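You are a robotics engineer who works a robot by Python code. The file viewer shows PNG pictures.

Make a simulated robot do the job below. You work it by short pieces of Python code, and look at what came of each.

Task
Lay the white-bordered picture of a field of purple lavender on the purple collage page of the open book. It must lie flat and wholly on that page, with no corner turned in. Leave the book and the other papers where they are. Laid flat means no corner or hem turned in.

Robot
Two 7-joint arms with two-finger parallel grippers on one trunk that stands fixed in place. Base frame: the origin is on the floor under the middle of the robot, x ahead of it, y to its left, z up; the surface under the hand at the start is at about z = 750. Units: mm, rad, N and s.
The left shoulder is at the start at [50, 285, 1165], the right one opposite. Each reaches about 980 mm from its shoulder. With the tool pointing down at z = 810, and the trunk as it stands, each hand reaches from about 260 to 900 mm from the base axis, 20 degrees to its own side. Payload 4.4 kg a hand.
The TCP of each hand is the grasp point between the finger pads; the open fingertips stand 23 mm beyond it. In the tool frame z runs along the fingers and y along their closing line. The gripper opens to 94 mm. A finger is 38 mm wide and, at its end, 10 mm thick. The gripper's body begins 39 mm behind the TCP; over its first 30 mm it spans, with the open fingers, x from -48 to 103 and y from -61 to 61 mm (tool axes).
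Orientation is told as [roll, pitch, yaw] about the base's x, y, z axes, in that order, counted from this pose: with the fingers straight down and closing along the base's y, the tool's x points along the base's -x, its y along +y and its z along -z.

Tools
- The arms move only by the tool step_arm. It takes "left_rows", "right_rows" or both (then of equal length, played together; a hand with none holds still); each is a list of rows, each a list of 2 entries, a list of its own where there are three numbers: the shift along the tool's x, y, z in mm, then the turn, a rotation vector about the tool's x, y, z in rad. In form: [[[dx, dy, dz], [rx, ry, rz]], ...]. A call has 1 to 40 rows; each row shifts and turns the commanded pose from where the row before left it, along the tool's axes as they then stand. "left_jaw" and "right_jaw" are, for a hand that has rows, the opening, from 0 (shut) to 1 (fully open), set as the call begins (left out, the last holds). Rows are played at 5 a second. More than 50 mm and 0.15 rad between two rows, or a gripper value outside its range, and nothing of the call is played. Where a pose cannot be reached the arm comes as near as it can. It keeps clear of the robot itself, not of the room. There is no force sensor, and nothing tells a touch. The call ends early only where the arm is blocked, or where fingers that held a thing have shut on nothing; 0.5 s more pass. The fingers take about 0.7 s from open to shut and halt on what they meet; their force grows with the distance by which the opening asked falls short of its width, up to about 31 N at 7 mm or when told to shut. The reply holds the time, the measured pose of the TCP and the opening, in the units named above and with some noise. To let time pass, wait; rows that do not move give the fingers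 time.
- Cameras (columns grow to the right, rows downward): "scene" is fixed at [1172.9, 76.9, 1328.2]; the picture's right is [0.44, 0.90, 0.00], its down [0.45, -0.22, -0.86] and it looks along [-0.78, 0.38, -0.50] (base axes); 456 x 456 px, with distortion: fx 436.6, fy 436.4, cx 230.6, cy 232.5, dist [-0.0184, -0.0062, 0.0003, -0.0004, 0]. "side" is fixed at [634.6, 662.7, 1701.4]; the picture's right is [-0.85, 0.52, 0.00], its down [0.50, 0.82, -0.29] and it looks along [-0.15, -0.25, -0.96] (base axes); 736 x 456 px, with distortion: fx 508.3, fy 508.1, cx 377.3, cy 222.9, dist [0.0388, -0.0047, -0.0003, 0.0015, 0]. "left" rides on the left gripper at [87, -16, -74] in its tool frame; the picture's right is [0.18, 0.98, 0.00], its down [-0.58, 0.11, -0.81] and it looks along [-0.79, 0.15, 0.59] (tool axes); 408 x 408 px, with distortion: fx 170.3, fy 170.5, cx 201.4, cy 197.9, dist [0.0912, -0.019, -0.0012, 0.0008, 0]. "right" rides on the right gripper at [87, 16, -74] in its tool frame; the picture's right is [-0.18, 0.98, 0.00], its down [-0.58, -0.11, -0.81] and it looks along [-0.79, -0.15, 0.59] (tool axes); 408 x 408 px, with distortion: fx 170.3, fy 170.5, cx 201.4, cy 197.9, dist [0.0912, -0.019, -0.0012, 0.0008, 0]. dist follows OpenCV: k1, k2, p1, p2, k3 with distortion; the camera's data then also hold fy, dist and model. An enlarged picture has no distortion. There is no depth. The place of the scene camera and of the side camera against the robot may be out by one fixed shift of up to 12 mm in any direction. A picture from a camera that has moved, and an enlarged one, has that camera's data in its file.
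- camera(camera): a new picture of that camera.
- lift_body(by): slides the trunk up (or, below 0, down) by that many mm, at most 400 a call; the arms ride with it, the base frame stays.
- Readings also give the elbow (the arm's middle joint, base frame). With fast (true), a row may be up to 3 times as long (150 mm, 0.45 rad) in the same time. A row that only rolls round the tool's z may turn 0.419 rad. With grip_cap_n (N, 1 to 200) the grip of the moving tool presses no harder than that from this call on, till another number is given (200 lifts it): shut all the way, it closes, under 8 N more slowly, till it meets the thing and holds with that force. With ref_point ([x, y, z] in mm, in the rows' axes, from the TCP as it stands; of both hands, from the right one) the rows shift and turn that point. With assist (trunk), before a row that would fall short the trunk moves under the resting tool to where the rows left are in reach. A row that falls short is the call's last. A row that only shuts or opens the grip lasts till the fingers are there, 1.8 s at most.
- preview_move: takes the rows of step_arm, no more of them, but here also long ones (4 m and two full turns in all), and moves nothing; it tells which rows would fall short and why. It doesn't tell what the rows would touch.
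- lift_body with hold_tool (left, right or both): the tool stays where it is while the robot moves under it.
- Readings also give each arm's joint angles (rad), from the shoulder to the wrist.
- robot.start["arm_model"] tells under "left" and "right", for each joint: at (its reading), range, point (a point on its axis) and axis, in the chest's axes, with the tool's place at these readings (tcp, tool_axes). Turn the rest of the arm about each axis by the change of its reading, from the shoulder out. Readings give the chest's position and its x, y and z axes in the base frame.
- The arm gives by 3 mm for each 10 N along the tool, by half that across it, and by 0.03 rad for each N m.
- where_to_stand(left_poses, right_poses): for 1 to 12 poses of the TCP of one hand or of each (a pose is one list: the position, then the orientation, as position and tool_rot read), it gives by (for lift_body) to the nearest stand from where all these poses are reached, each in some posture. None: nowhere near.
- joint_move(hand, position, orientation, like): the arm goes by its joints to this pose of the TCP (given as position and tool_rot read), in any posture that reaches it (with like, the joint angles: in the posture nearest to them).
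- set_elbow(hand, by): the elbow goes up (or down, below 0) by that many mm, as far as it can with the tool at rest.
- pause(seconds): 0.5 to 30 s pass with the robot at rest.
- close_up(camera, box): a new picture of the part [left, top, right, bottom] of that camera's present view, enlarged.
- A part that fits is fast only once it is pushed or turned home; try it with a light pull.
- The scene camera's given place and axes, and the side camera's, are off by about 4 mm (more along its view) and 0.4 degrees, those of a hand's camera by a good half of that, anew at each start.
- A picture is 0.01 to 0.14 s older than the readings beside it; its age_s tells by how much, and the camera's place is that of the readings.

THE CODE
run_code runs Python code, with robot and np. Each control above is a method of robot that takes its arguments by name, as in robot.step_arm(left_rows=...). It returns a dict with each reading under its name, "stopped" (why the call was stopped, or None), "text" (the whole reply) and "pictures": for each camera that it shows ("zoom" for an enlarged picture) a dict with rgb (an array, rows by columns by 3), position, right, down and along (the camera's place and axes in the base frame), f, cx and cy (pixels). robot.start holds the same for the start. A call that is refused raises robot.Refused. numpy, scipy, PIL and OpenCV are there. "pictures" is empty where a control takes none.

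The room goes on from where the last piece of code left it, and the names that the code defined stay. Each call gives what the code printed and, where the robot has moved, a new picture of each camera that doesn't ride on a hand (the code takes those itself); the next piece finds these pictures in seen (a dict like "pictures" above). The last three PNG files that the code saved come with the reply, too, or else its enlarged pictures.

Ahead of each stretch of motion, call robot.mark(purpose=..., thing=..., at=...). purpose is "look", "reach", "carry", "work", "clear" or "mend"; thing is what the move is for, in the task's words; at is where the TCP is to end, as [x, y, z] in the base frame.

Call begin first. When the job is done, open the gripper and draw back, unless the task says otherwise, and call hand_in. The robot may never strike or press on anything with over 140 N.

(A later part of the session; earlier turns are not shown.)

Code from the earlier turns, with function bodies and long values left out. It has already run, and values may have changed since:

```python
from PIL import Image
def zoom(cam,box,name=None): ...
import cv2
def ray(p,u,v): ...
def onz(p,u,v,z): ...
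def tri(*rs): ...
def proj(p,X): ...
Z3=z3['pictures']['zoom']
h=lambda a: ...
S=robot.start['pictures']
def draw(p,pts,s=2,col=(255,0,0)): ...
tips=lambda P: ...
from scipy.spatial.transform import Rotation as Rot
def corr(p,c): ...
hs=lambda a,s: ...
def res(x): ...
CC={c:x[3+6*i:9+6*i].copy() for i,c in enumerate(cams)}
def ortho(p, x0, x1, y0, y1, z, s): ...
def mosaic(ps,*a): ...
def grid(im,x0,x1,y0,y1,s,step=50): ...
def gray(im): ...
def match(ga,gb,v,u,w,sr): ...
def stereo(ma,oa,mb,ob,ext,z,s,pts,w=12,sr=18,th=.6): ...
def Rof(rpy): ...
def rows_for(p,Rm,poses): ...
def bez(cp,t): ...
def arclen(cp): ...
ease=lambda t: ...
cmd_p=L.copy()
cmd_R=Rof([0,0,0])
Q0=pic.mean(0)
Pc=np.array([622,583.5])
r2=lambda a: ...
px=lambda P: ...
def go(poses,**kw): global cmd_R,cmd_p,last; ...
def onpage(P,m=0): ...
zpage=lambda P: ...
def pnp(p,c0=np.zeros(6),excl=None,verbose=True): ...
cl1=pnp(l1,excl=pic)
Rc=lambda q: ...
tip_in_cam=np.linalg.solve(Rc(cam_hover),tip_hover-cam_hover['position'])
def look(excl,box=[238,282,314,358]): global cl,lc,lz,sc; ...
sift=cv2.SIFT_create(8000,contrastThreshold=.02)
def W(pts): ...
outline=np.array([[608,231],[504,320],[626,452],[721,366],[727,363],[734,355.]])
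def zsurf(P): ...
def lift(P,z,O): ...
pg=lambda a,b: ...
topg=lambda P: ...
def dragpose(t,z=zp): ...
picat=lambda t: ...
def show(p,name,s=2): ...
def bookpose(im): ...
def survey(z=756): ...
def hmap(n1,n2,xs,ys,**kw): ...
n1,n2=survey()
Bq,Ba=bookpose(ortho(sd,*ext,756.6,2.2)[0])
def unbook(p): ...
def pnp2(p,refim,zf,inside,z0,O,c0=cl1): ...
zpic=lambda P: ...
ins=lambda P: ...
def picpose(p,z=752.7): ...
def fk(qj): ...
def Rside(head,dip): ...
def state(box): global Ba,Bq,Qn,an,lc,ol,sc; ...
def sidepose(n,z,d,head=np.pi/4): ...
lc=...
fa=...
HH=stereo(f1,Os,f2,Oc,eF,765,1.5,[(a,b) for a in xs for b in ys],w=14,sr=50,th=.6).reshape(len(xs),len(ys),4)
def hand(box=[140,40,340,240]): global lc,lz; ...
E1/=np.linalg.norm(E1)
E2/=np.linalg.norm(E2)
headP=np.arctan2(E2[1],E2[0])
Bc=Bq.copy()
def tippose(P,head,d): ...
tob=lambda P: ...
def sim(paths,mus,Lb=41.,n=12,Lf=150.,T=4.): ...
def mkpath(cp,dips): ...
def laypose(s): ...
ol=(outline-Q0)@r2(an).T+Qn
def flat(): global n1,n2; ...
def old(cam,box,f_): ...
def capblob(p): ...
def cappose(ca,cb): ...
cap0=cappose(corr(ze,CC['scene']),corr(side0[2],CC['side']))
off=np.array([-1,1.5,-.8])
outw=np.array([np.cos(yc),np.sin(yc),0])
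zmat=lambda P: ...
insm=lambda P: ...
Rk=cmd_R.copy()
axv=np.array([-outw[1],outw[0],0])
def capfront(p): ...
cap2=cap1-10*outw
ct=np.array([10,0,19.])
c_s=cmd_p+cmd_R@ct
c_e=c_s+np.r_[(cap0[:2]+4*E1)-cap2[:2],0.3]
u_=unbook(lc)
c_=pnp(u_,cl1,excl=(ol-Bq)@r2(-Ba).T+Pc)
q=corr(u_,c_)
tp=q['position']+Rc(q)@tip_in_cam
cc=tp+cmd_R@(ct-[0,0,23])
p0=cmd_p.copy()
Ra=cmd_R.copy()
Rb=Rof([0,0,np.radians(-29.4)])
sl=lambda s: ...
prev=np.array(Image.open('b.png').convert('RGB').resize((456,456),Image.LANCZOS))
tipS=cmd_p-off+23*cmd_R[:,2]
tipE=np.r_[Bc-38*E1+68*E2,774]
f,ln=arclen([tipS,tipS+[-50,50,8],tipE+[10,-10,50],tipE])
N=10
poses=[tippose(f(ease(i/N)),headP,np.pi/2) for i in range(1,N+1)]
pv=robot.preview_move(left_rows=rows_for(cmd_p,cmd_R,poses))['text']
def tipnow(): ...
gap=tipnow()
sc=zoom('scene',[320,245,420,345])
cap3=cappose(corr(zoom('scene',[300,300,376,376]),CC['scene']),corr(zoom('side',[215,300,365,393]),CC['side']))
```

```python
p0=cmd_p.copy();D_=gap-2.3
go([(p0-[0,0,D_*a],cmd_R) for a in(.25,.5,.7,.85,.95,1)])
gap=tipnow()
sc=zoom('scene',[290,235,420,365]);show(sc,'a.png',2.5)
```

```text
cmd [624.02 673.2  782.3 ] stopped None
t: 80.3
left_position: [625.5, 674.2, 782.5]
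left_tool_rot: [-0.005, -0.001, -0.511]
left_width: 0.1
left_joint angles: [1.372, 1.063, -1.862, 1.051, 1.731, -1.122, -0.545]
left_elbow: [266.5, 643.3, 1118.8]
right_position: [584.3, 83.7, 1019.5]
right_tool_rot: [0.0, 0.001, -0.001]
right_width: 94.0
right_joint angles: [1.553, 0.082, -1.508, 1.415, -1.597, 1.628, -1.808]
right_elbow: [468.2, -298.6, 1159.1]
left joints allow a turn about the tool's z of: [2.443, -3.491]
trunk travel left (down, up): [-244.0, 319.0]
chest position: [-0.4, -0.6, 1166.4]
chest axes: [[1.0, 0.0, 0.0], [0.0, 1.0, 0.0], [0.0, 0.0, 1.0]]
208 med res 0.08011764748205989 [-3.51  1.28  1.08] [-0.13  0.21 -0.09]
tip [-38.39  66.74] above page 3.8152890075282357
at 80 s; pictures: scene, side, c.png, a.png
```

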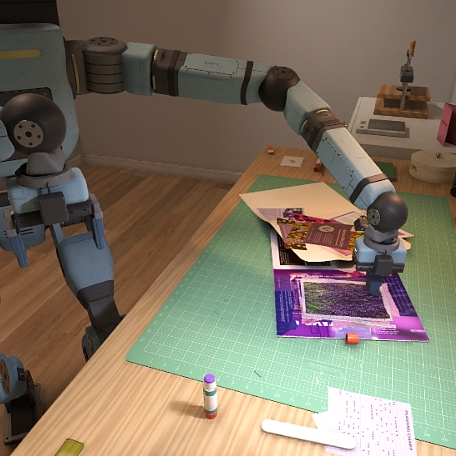

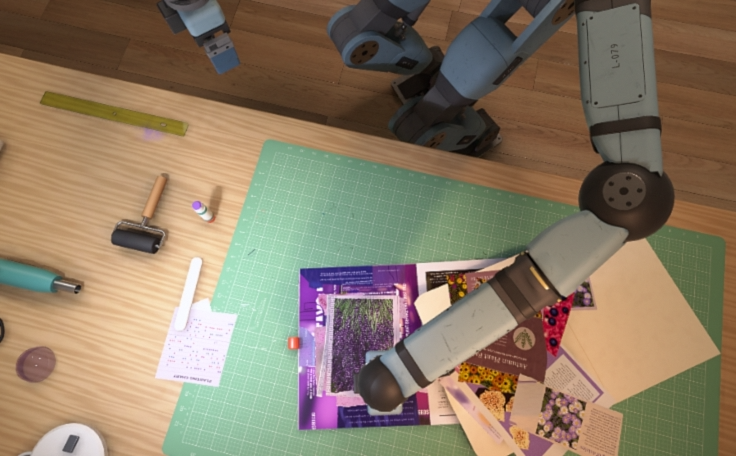

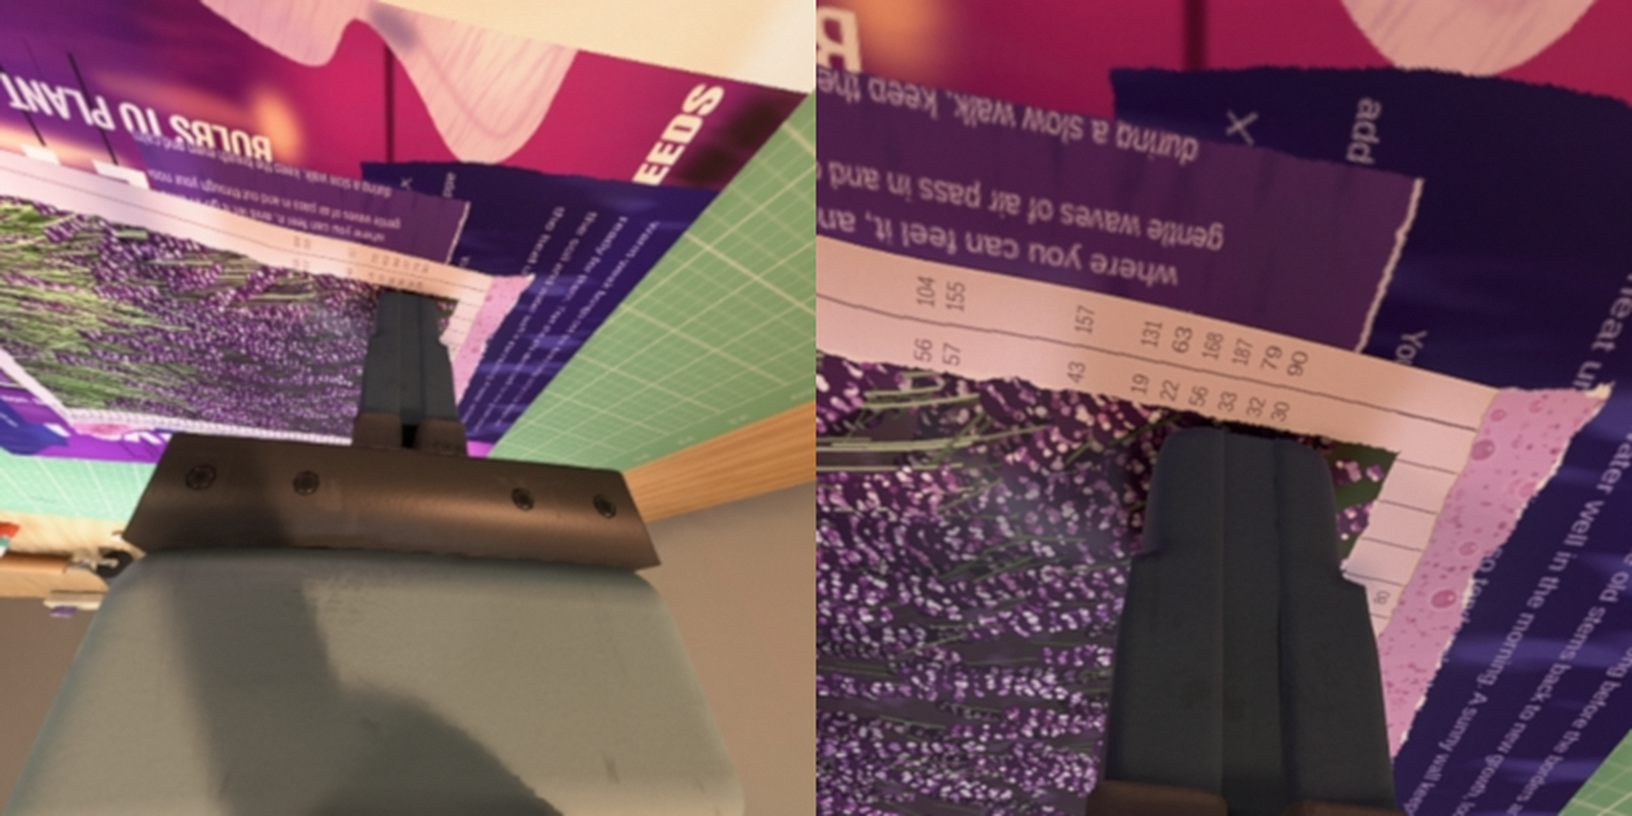

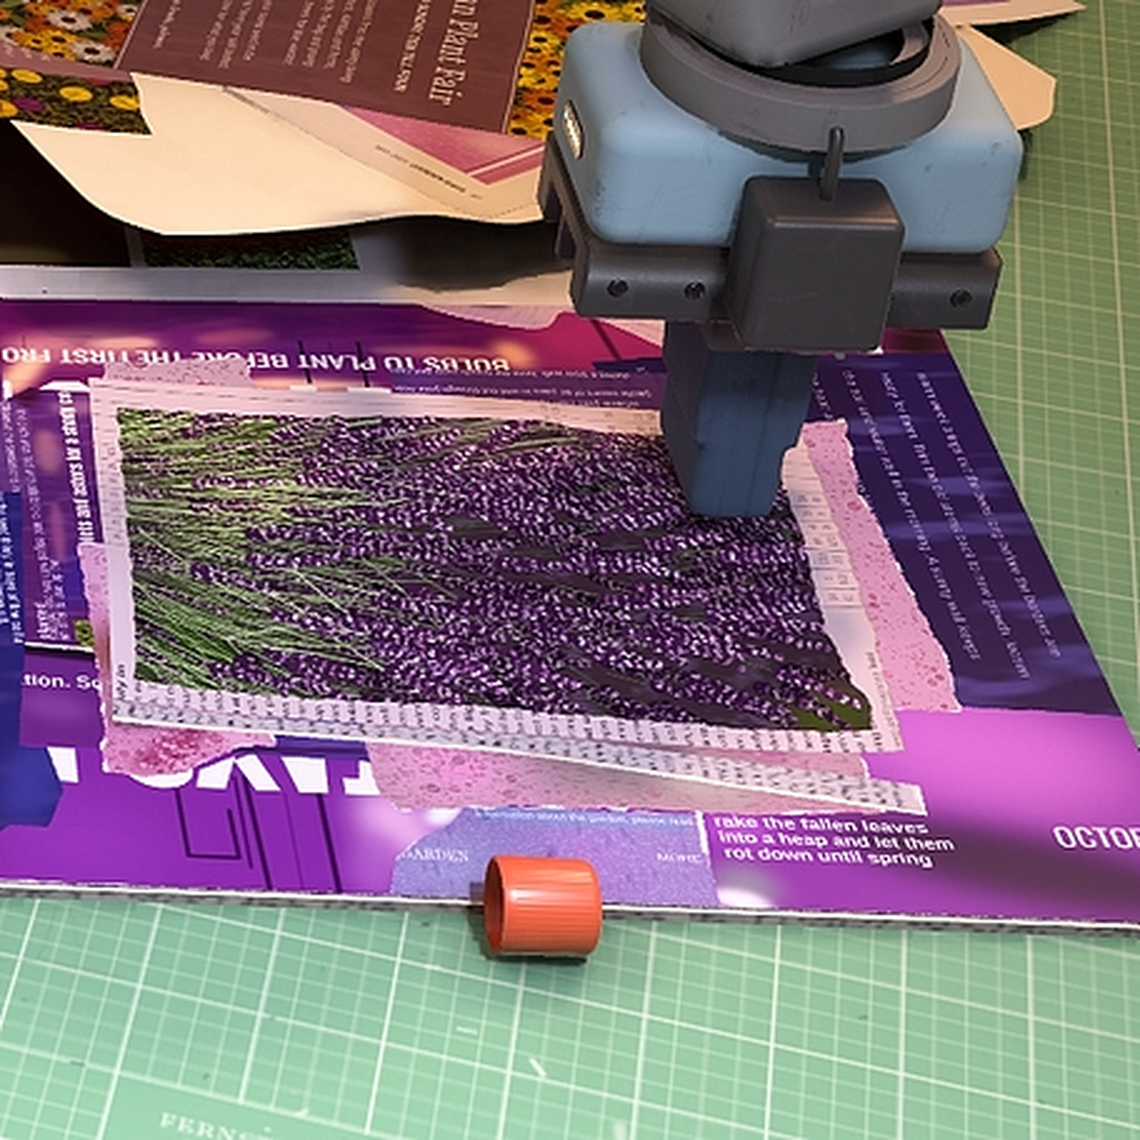

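```python
flat()
```

```text
-92  -80  -68  -56  -44  -32  -20   -8    4   16   28   40   52   64   76   88  100
 -80  0.1  0.3  0.1  0.1  0.1  0.1  0.1  0.1    .    .    .    .    .    .    .    .    .
 -68  0.1  0.3  0.5  0.4  0.3  0.5  0.7    .    .    .    .    .    .    .    .    .    .
 -56  0.1  0.7  0.4  0.3  0.4  0.8  1.4  2.1  2.8    .    .    .    .    .    .    .    .
 -44  0.1  0.8  0.5  0.4  0.7  1.1  1.9  2.7  3.7  4.2    .    .    .    .    .    .    .
 -32  0.0  1.3  0.8  0.6  1.0  1.7  2.4  3.3  4.1    .    .    .    .    .    .    .    .
 -20  0.0  2.0  1.5  1.2  1.5  2.1  2.8  3.6  4.1    .    .    .    .    .    .    .    .
  -8 -0.0  2.9  2.2  1.6  1.9  2.4  3.1  3.6  3.8  3.9    .    .    .    .    .    .    .
   4 -0.0  3.5  2.5  1.8  1.9  2.3  2.8  3.4  3.8  3.8  3.1  1.9    .    .    .    .  0.1
  16 -0.0  3.5    .  1.5  1.5  1.9  2.5  3.0  3.5  3.4  2.5  1.5  0.5  0.4  1.0    .  0.0
  28  0.0  2.9  1.5  0.8  0.9  1.3  1.9  2.5  3.0  2.9  1.5  0.6  0.3  0.4  1.1  2.0  0.1
  40  0.0  2.0  0.9  0.4  0.4  0.9  1.2  1.7  2.0  2.0  1.1  0.3  0.3  0.6  1.2  1.9  0.0
  52  0.0  1.5  0.6  0.3  0.3  0.5  0.7  1.0  1.3  1.1  0.9  0.6  0.6  0.8  1.8  2.9    .
  64  0.1    .  0.3 -0.0 -0.0  0.1  0.3  0.4  0.6  0.6  0.5  0.5  0.4    .  0.3  3.5    .
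  76  0.1 -0.0  0.1  0.1  0.1  0.1  0.0 -0.0  0.0  0.1  0.1  0.1  0.2  0.2  0.1  0.1    .
  88    .  0.2  0.2  0.3  0.3  0.1 -0.0  0.0  0.1  0.1  0.0 -0.1  0.0  0.0  0.0  0.1 -0.1
at 80 s; pictures: a.png, b.png
```

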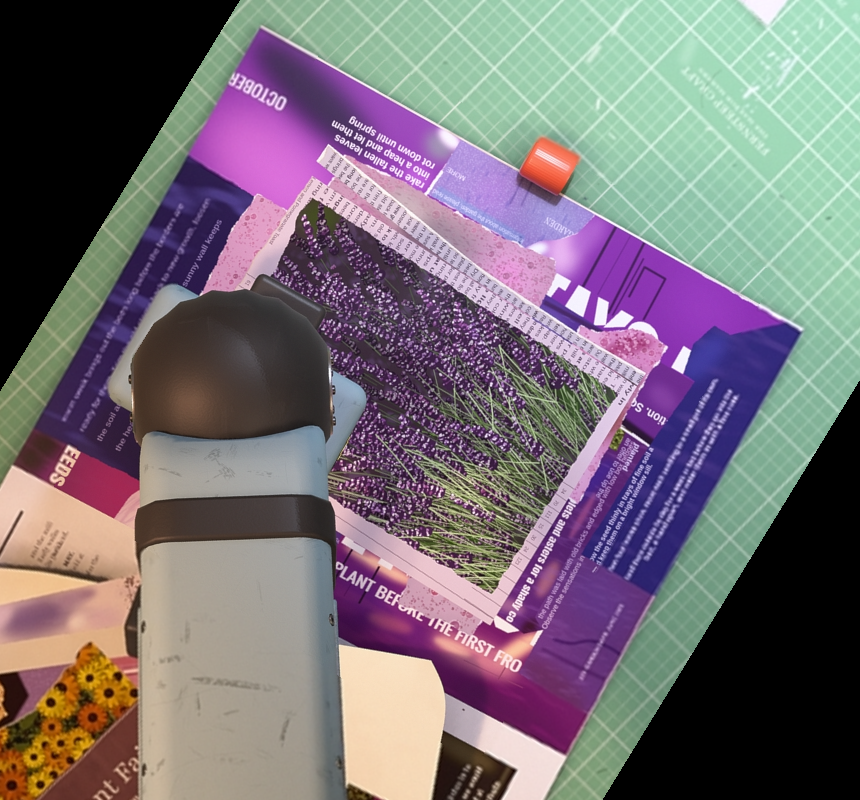

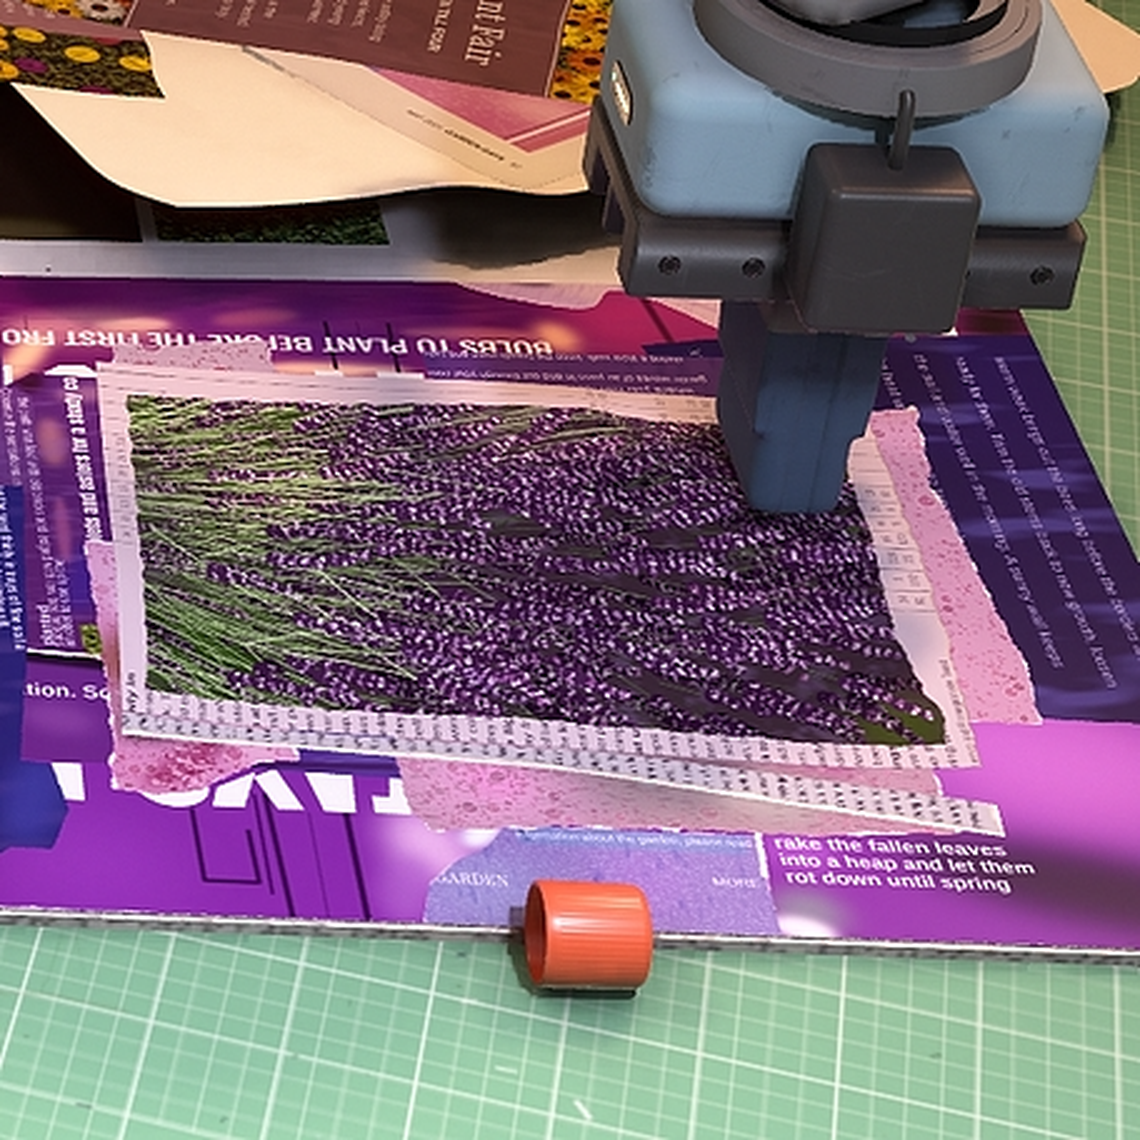

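```python
from scipy.interpolate import griddata
hh_=HH.reshape(-1,4);hh_=hh_[(hh_[:,3]<1.5)&(hh_[:,2]>750)]
eG=(120,600,520,1000);s_=2.0
xs_=np.arange(eG[1],eG[0],-1/s_);ys__=np.arange(eG[3],eG[2],-1/s_);Y,X=np.meshgrid(ys__,xs_)
Zg=griddata(hh_[:,:2],hh_[:,2],(X,Y),'linear',fill_value=755)
def orthoZ(p):
    uv=proj(p,np.stack([X.ravel(),Y.ravel(),Zg.ravel()],1)).astype(np.float32).reshape(*X.shape,2);H_,W_=p['rgb'].shape[:2]
    return cv2.remap(p['rgb'],uv[...,0],uv[...,1],cv2.INTER_CUBIC),(uv[...,0]>2)&(uv[...,0]<W_-3)&(uv[...,1]>2)&(uv[...,1]<H_-3)
now=np.zeros((*X.shape,3),np.uint8)
for p in fa:
    im,m=orthoZ(p);now[m]=im[m]
st0=mosaic([corr(S['side'],CC['side']),corr(Z3,CC['side'])],*eG,758,s_)
Image.fromarray(np.hstack([grid(st0,*eG,s_),grid(now,*eG,s_)])).save('a.png')
k0,d0_=sift.detectAndCompute(cv2.cvtColor(st0,cv2.COLOR_RGB2GRAY),None);k1,d1_=sift.detectAndCompute(cv2.GaussianBlur(cv2.cvtColor(now,cv2.COLOR_RGB2GRAY),(0,0),1.2),None)
ms=[a for a,b in cv2.BFMatcher().knnMatch(d0_,d1_,k=2) if a.distance<.75*b.distance]
A=np.float32([k0[a.queryIdx].pt for a in ms]);B=np.float32([k1[a.trainIdx].pt for a in ms]);k=np.linalg.norm(A-B,axis=1)<140;A,B=A[k],B[k]
for _ in range(9):
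    M,inl=cv2.estimateAffinePartial2D(A,B,ransacReprojThreshold=3);inl=inl.ravel()>0
    if inl.sum()<5:break
    print(inl.sum(),'px',A[inl].mean(0),'shift mm',np.linalg.norm((B[inl]-A[inl]).mean(0))/s_,'turn',np.degrees(np.arctan2(M[1,0],M[0,0])));A,B=A[~inl],B[~inl]
```

```text
498 px [615.   366.09] shift mm 24.190905 turn 6.3506103923695445
250 px [641.43 185.89] shift mm 8.65526 turn -1.0197699212790492
122 px [774.74 440.84] shift mm 25.760475 turn 6.1704821987043585
89 px [421.95 279.42] shift mm 15.039146 turn 0.7538132045187265
48 px [552.26 550.12] shift mm 31.131529 turn 15.333545442709896
37 px [255.55 394.08] shift mm 8.889452 turn -3.49538648275684
15 px [575.42 730.84] shift mm 18.873764 turn 4.331058853478915
9 px [490.97 285.92] shift mm 21.67209 turn 2.3402850750724395
7 px [733.08 239.73] shift mm 8.888912 turn -3.631734114662481
at 80 s; pictures: a.png
```

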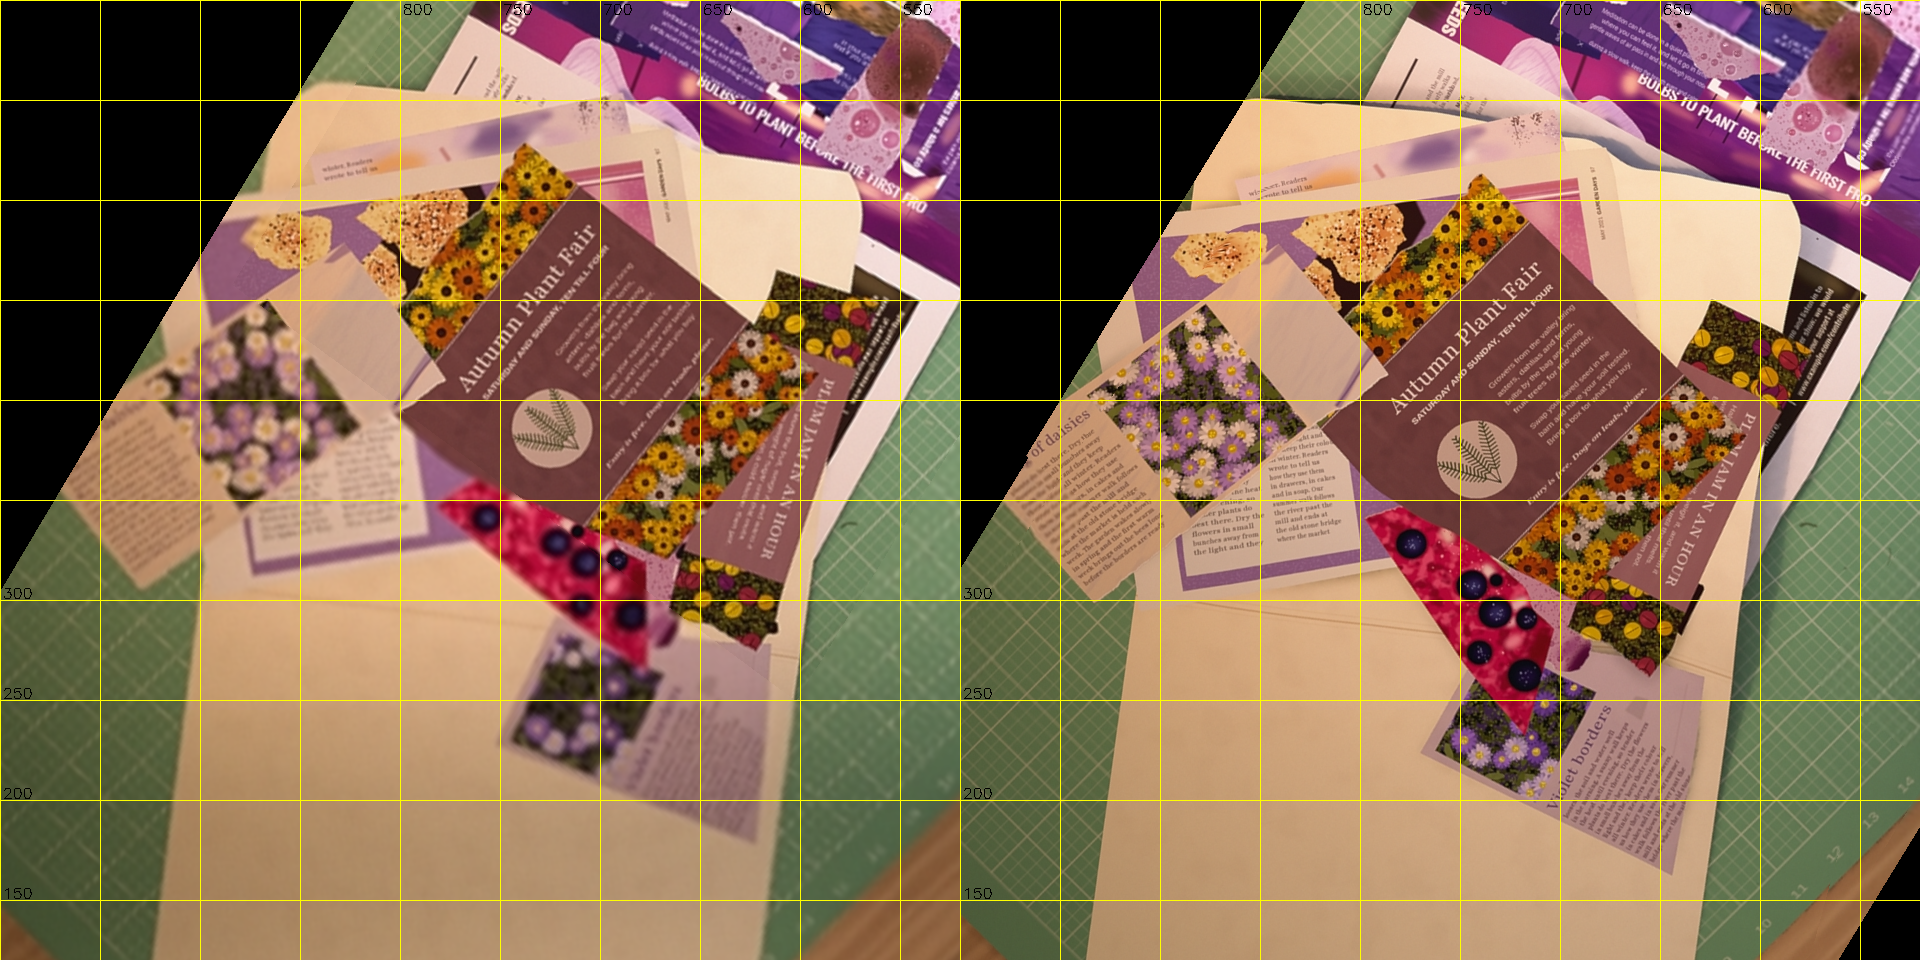

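```python
p0=cmd_p.copy();pe=np.array([430,520,1020.])
l_=[(p0+[0,0,4],cmd_R),(p0+[0,0,18],cmd_R)]
f,ln=arclen([l_[-1][0],p0+[0,0,130],pe+[70,55,-30],pe]);N=14
poses=[(f(ease(i/N)),cmd_R) for i in range(1,N+1)]
pv=robot.preview_move(left_rows=rows_for(cmd_p,cmd_R,l_+poses))['text'];print(pv);assert pv.startswith('every')
robot.mark(purpose='clear',thing='picture of a field of purple lavender',at=[430,520,1020])
go(l_);go(poses,left_jaw=1)
flat();Bq,Ba=bookpose(n1)
Qn,an,_=picpose(corr(zoom('side',[280,275,480,420]),CC['side']),757.5);ol=(outline-Q0)@r2(an).T+Qn;print(np.array([tob(np.r_[p,0])[:2] for p in ol]))
cap3=cappose(corr(zoom('scene',[300,300,376,376]),CC['scene']),corr(zoom('side',[215,300,365,393]),CC['side']));print(cap3-cap0)
```

```text
every row is in reach
cmd [624.02 673.2  800.3 ] stopped None
t: 81.2
left_position: [625.8, 674.5, 801.4]
left_tool_rot: [-0.005, -0.001, -0.509]
left_width: 0.1
left_joint angles: [1.4, 1.082, -1.852, 1.08, 1.714, -1.154, -0.531]
left_elbow: [262.6, 647.5, 1125.4]
right_position: [584.1, 83.5, 1019.7]
right_tool_rot: [0.0, 0.001, -0.001]
right_width: 94.0
right_joint angles: [1.553, 0.082, -1.508, 1.415, -1.597, 1.628, -1.81]
right_elbow: [468.2, -298.6, 1159.1]
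left joints allow a turn about the tool's z of: [2.443, -3.491]
trunk travel left (down, up): [-244.0, 319.0]
chest position: [-0.7, -0.8, 1166.4]
chest axes: [[1.0, 0.0, 0.0003], [0.0, 1.0, 0.0003], [-0.0003, -0.0003, 1.0]]
cmd [ 430.  520. 1020.] stopped None
t: 84.4
left_position: [432.6, 520.7, 1020.4]
left_tool_rot: [-0.003, 0.001, -0.509]
left_width: 93.7
left_joint angles: [1.742, 1.555, -1.695, 2.082, 1.597, -1.611, 0.017]
left_elbow: [78.3, 707.1, 1166.6]
right_position: [584.3, 83.7, 1019.4]
right_tool_rot: [0.0, 0.001, -0.001]
right_width: 94.0
right_joint angles: [1.555, 0.082, -1.506, 1.415, -1.595, 1.632, -1.808]
right_elbow: [471.0, -301.0, 1157.3]
left joints allow a turn about the tool's z of: [2.967, -2.967]
trunk travel left (down, up): [-244.0, 319.0]
chest position: [-0.5, 0.5, 1163.7]
chest axes: [[1.0, 0.0, 0.0], [0.0, 1.0, 0.0], [0.0, 0.0, 1.0]]
      -92  -80  -68  -56  -44  -32  -20   -8    4   16   28   40   52   64   76   88  100
 -80  0.1  0.3  0.1  0.1  0.1  0.1  0.2  0.1  0.2  0.1  0.1  0.1  0.1  0.1  0.3 -0.0 -0.0
 -68  0.1  0.3  0.5  0.3  0.3  0.6  0.7    .    .    .    .    .    .  0.7  0.4  0.2  0.2
 -56  0.1  0.7  0.4  0.3  0.4  0.8  1.4  2.1  2.8  3.7  4.1  2.2  1.7  1.3  0.7  0.6  0.0
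 -44  0.1  0.8  0.5  0.4  0.7  1.1  1.9  2.7  3.7  4.4  5.0  4.6    .  1.8  1.1  0.9  0.0
 -32  0.0  1.2  0.8  0.6  1.0  1.8  2.5  3.3  4.1  4.7  4.9  4.6  3.4  2.3  1.4  1.5  0.0
 -20  0.0  1.9  1.5  1.2  1.5  2.1  2.8  3.6  4.1  4.5  4.1  3.5  2.8  2.5  2.3  2.2  0.1
  -8 -0.1  2.9  2.2  1.6  1.9  2.4  3.1  3.6  3.8  4.0  3.3  2.4  1.9  2.3  2.6  3.0  0.1
   4 -0.0  3.5  2.5  1.8  1.9  2.2  2.8  3.4  3.8  3.8  3.2  1.9  1.1  1.0  1.3  2.0  0.1
  16 -0.0  3.6    .  1.5  1.5  1.9  2.5  3.0  3.5  3.4  2.5  1.5  0.5  0.5  1.0  1.4  0.0
  28 -0.0  2.9  1.5  0.8  0.9  1.3  1.9  2.5  3.0  2.9  1.5  0.6  0.3  0.4  1.1  2.0  0.1
  40 -0.0  2.0  1.0  0.4  0.4  0.9  1.2  1.6  2.0  2.0  1.1  0.3  0.3  0.6  1.2  1.9  0.0
  52  0.1  1.6  0.6  0.3  0.3  0.5  0.7  1.0  1.3  1.1  0.9  0.6  0.6  0.8  1.8  2.9    .
  64  0.1    .  0.2 -0.0 -0.0  0.1  0.3  0.4  0.6  0.5  0.5  0.5  0.4    .  0.3  3.5    .
  76  0.1 -0.0  0.1  0.1  0.1  0.1  0.0 -0.0  0.0 -0.0  0.0  0.1  0.2  0.2  0.1  0.1    .
  88    .  0.2  0.2  0.3  0.3  0.0 -0.1  0.0  0.1  0.1  0.0 -0.1  0.0  0.0  0.0  0.1  0.0
book inl 622 page centre shift [ 2.82 10.71] [-3.04 10.65] ang 1.2669743160902245
inl 1361 1399 centre [622.17 600.38] ang 10.191702945902579 scale 0.9935392257337893
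[[ 61.61 -86.38]
 [-75.25 -84.12]
 [-65.42  95.36]
 [ 62.6   89.67]
 [ 69.14  91.18]
 [ 79.63  89.48]]
cap [727.02 532.97 762.4 ] 0.11836595734630098 ((727.1678466796875, 533.0894775390625), (21.420671463012695, 19.892772674560547), 61.29365539550781)
[-2.68  1.06 -0.31]
at 84 s; pictures: scene, side, a.png, b.png
```

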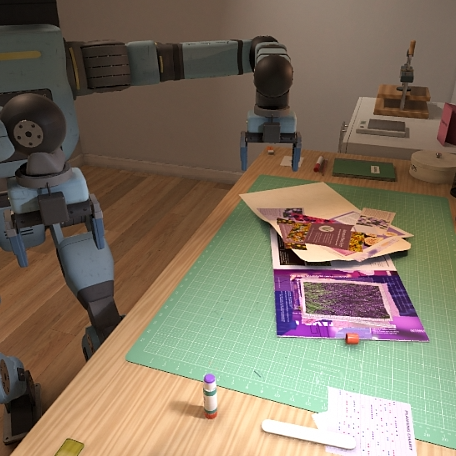

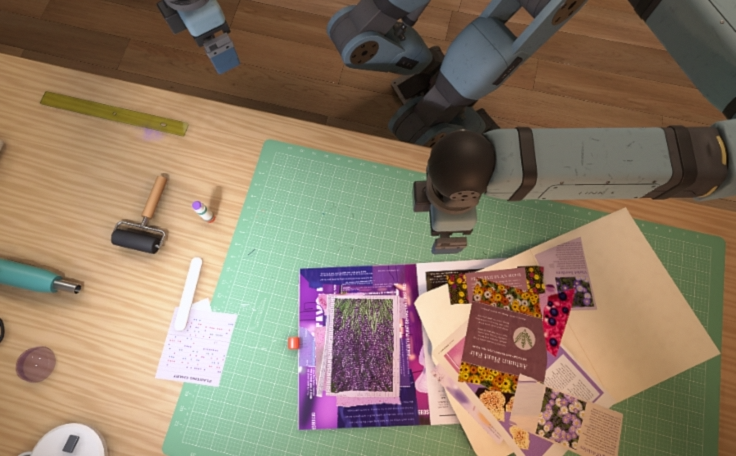

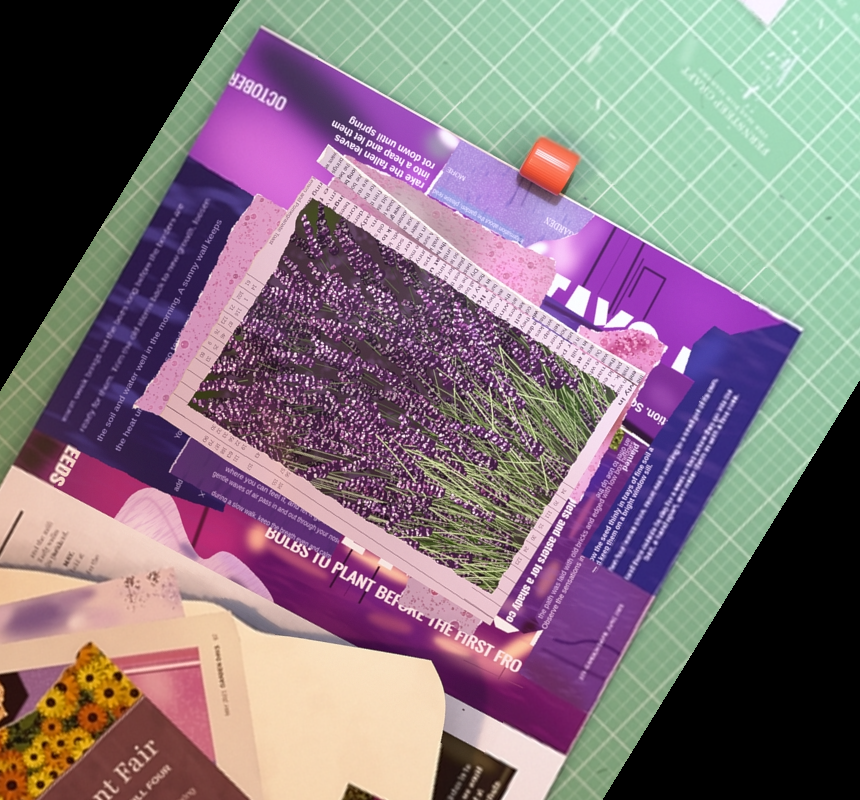

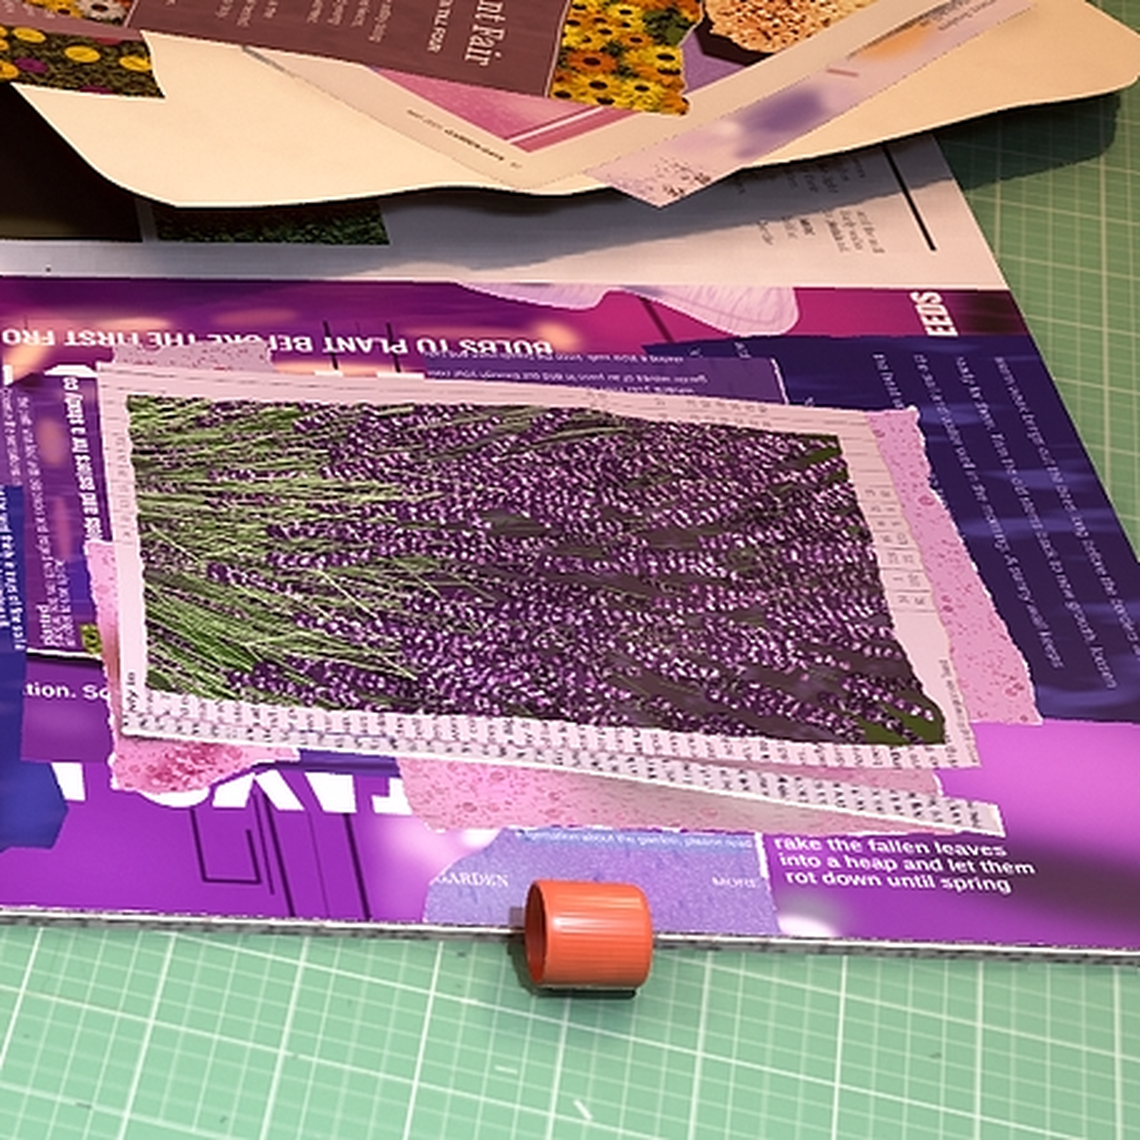

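Request:
hand_in()

```text
Handed in.
```

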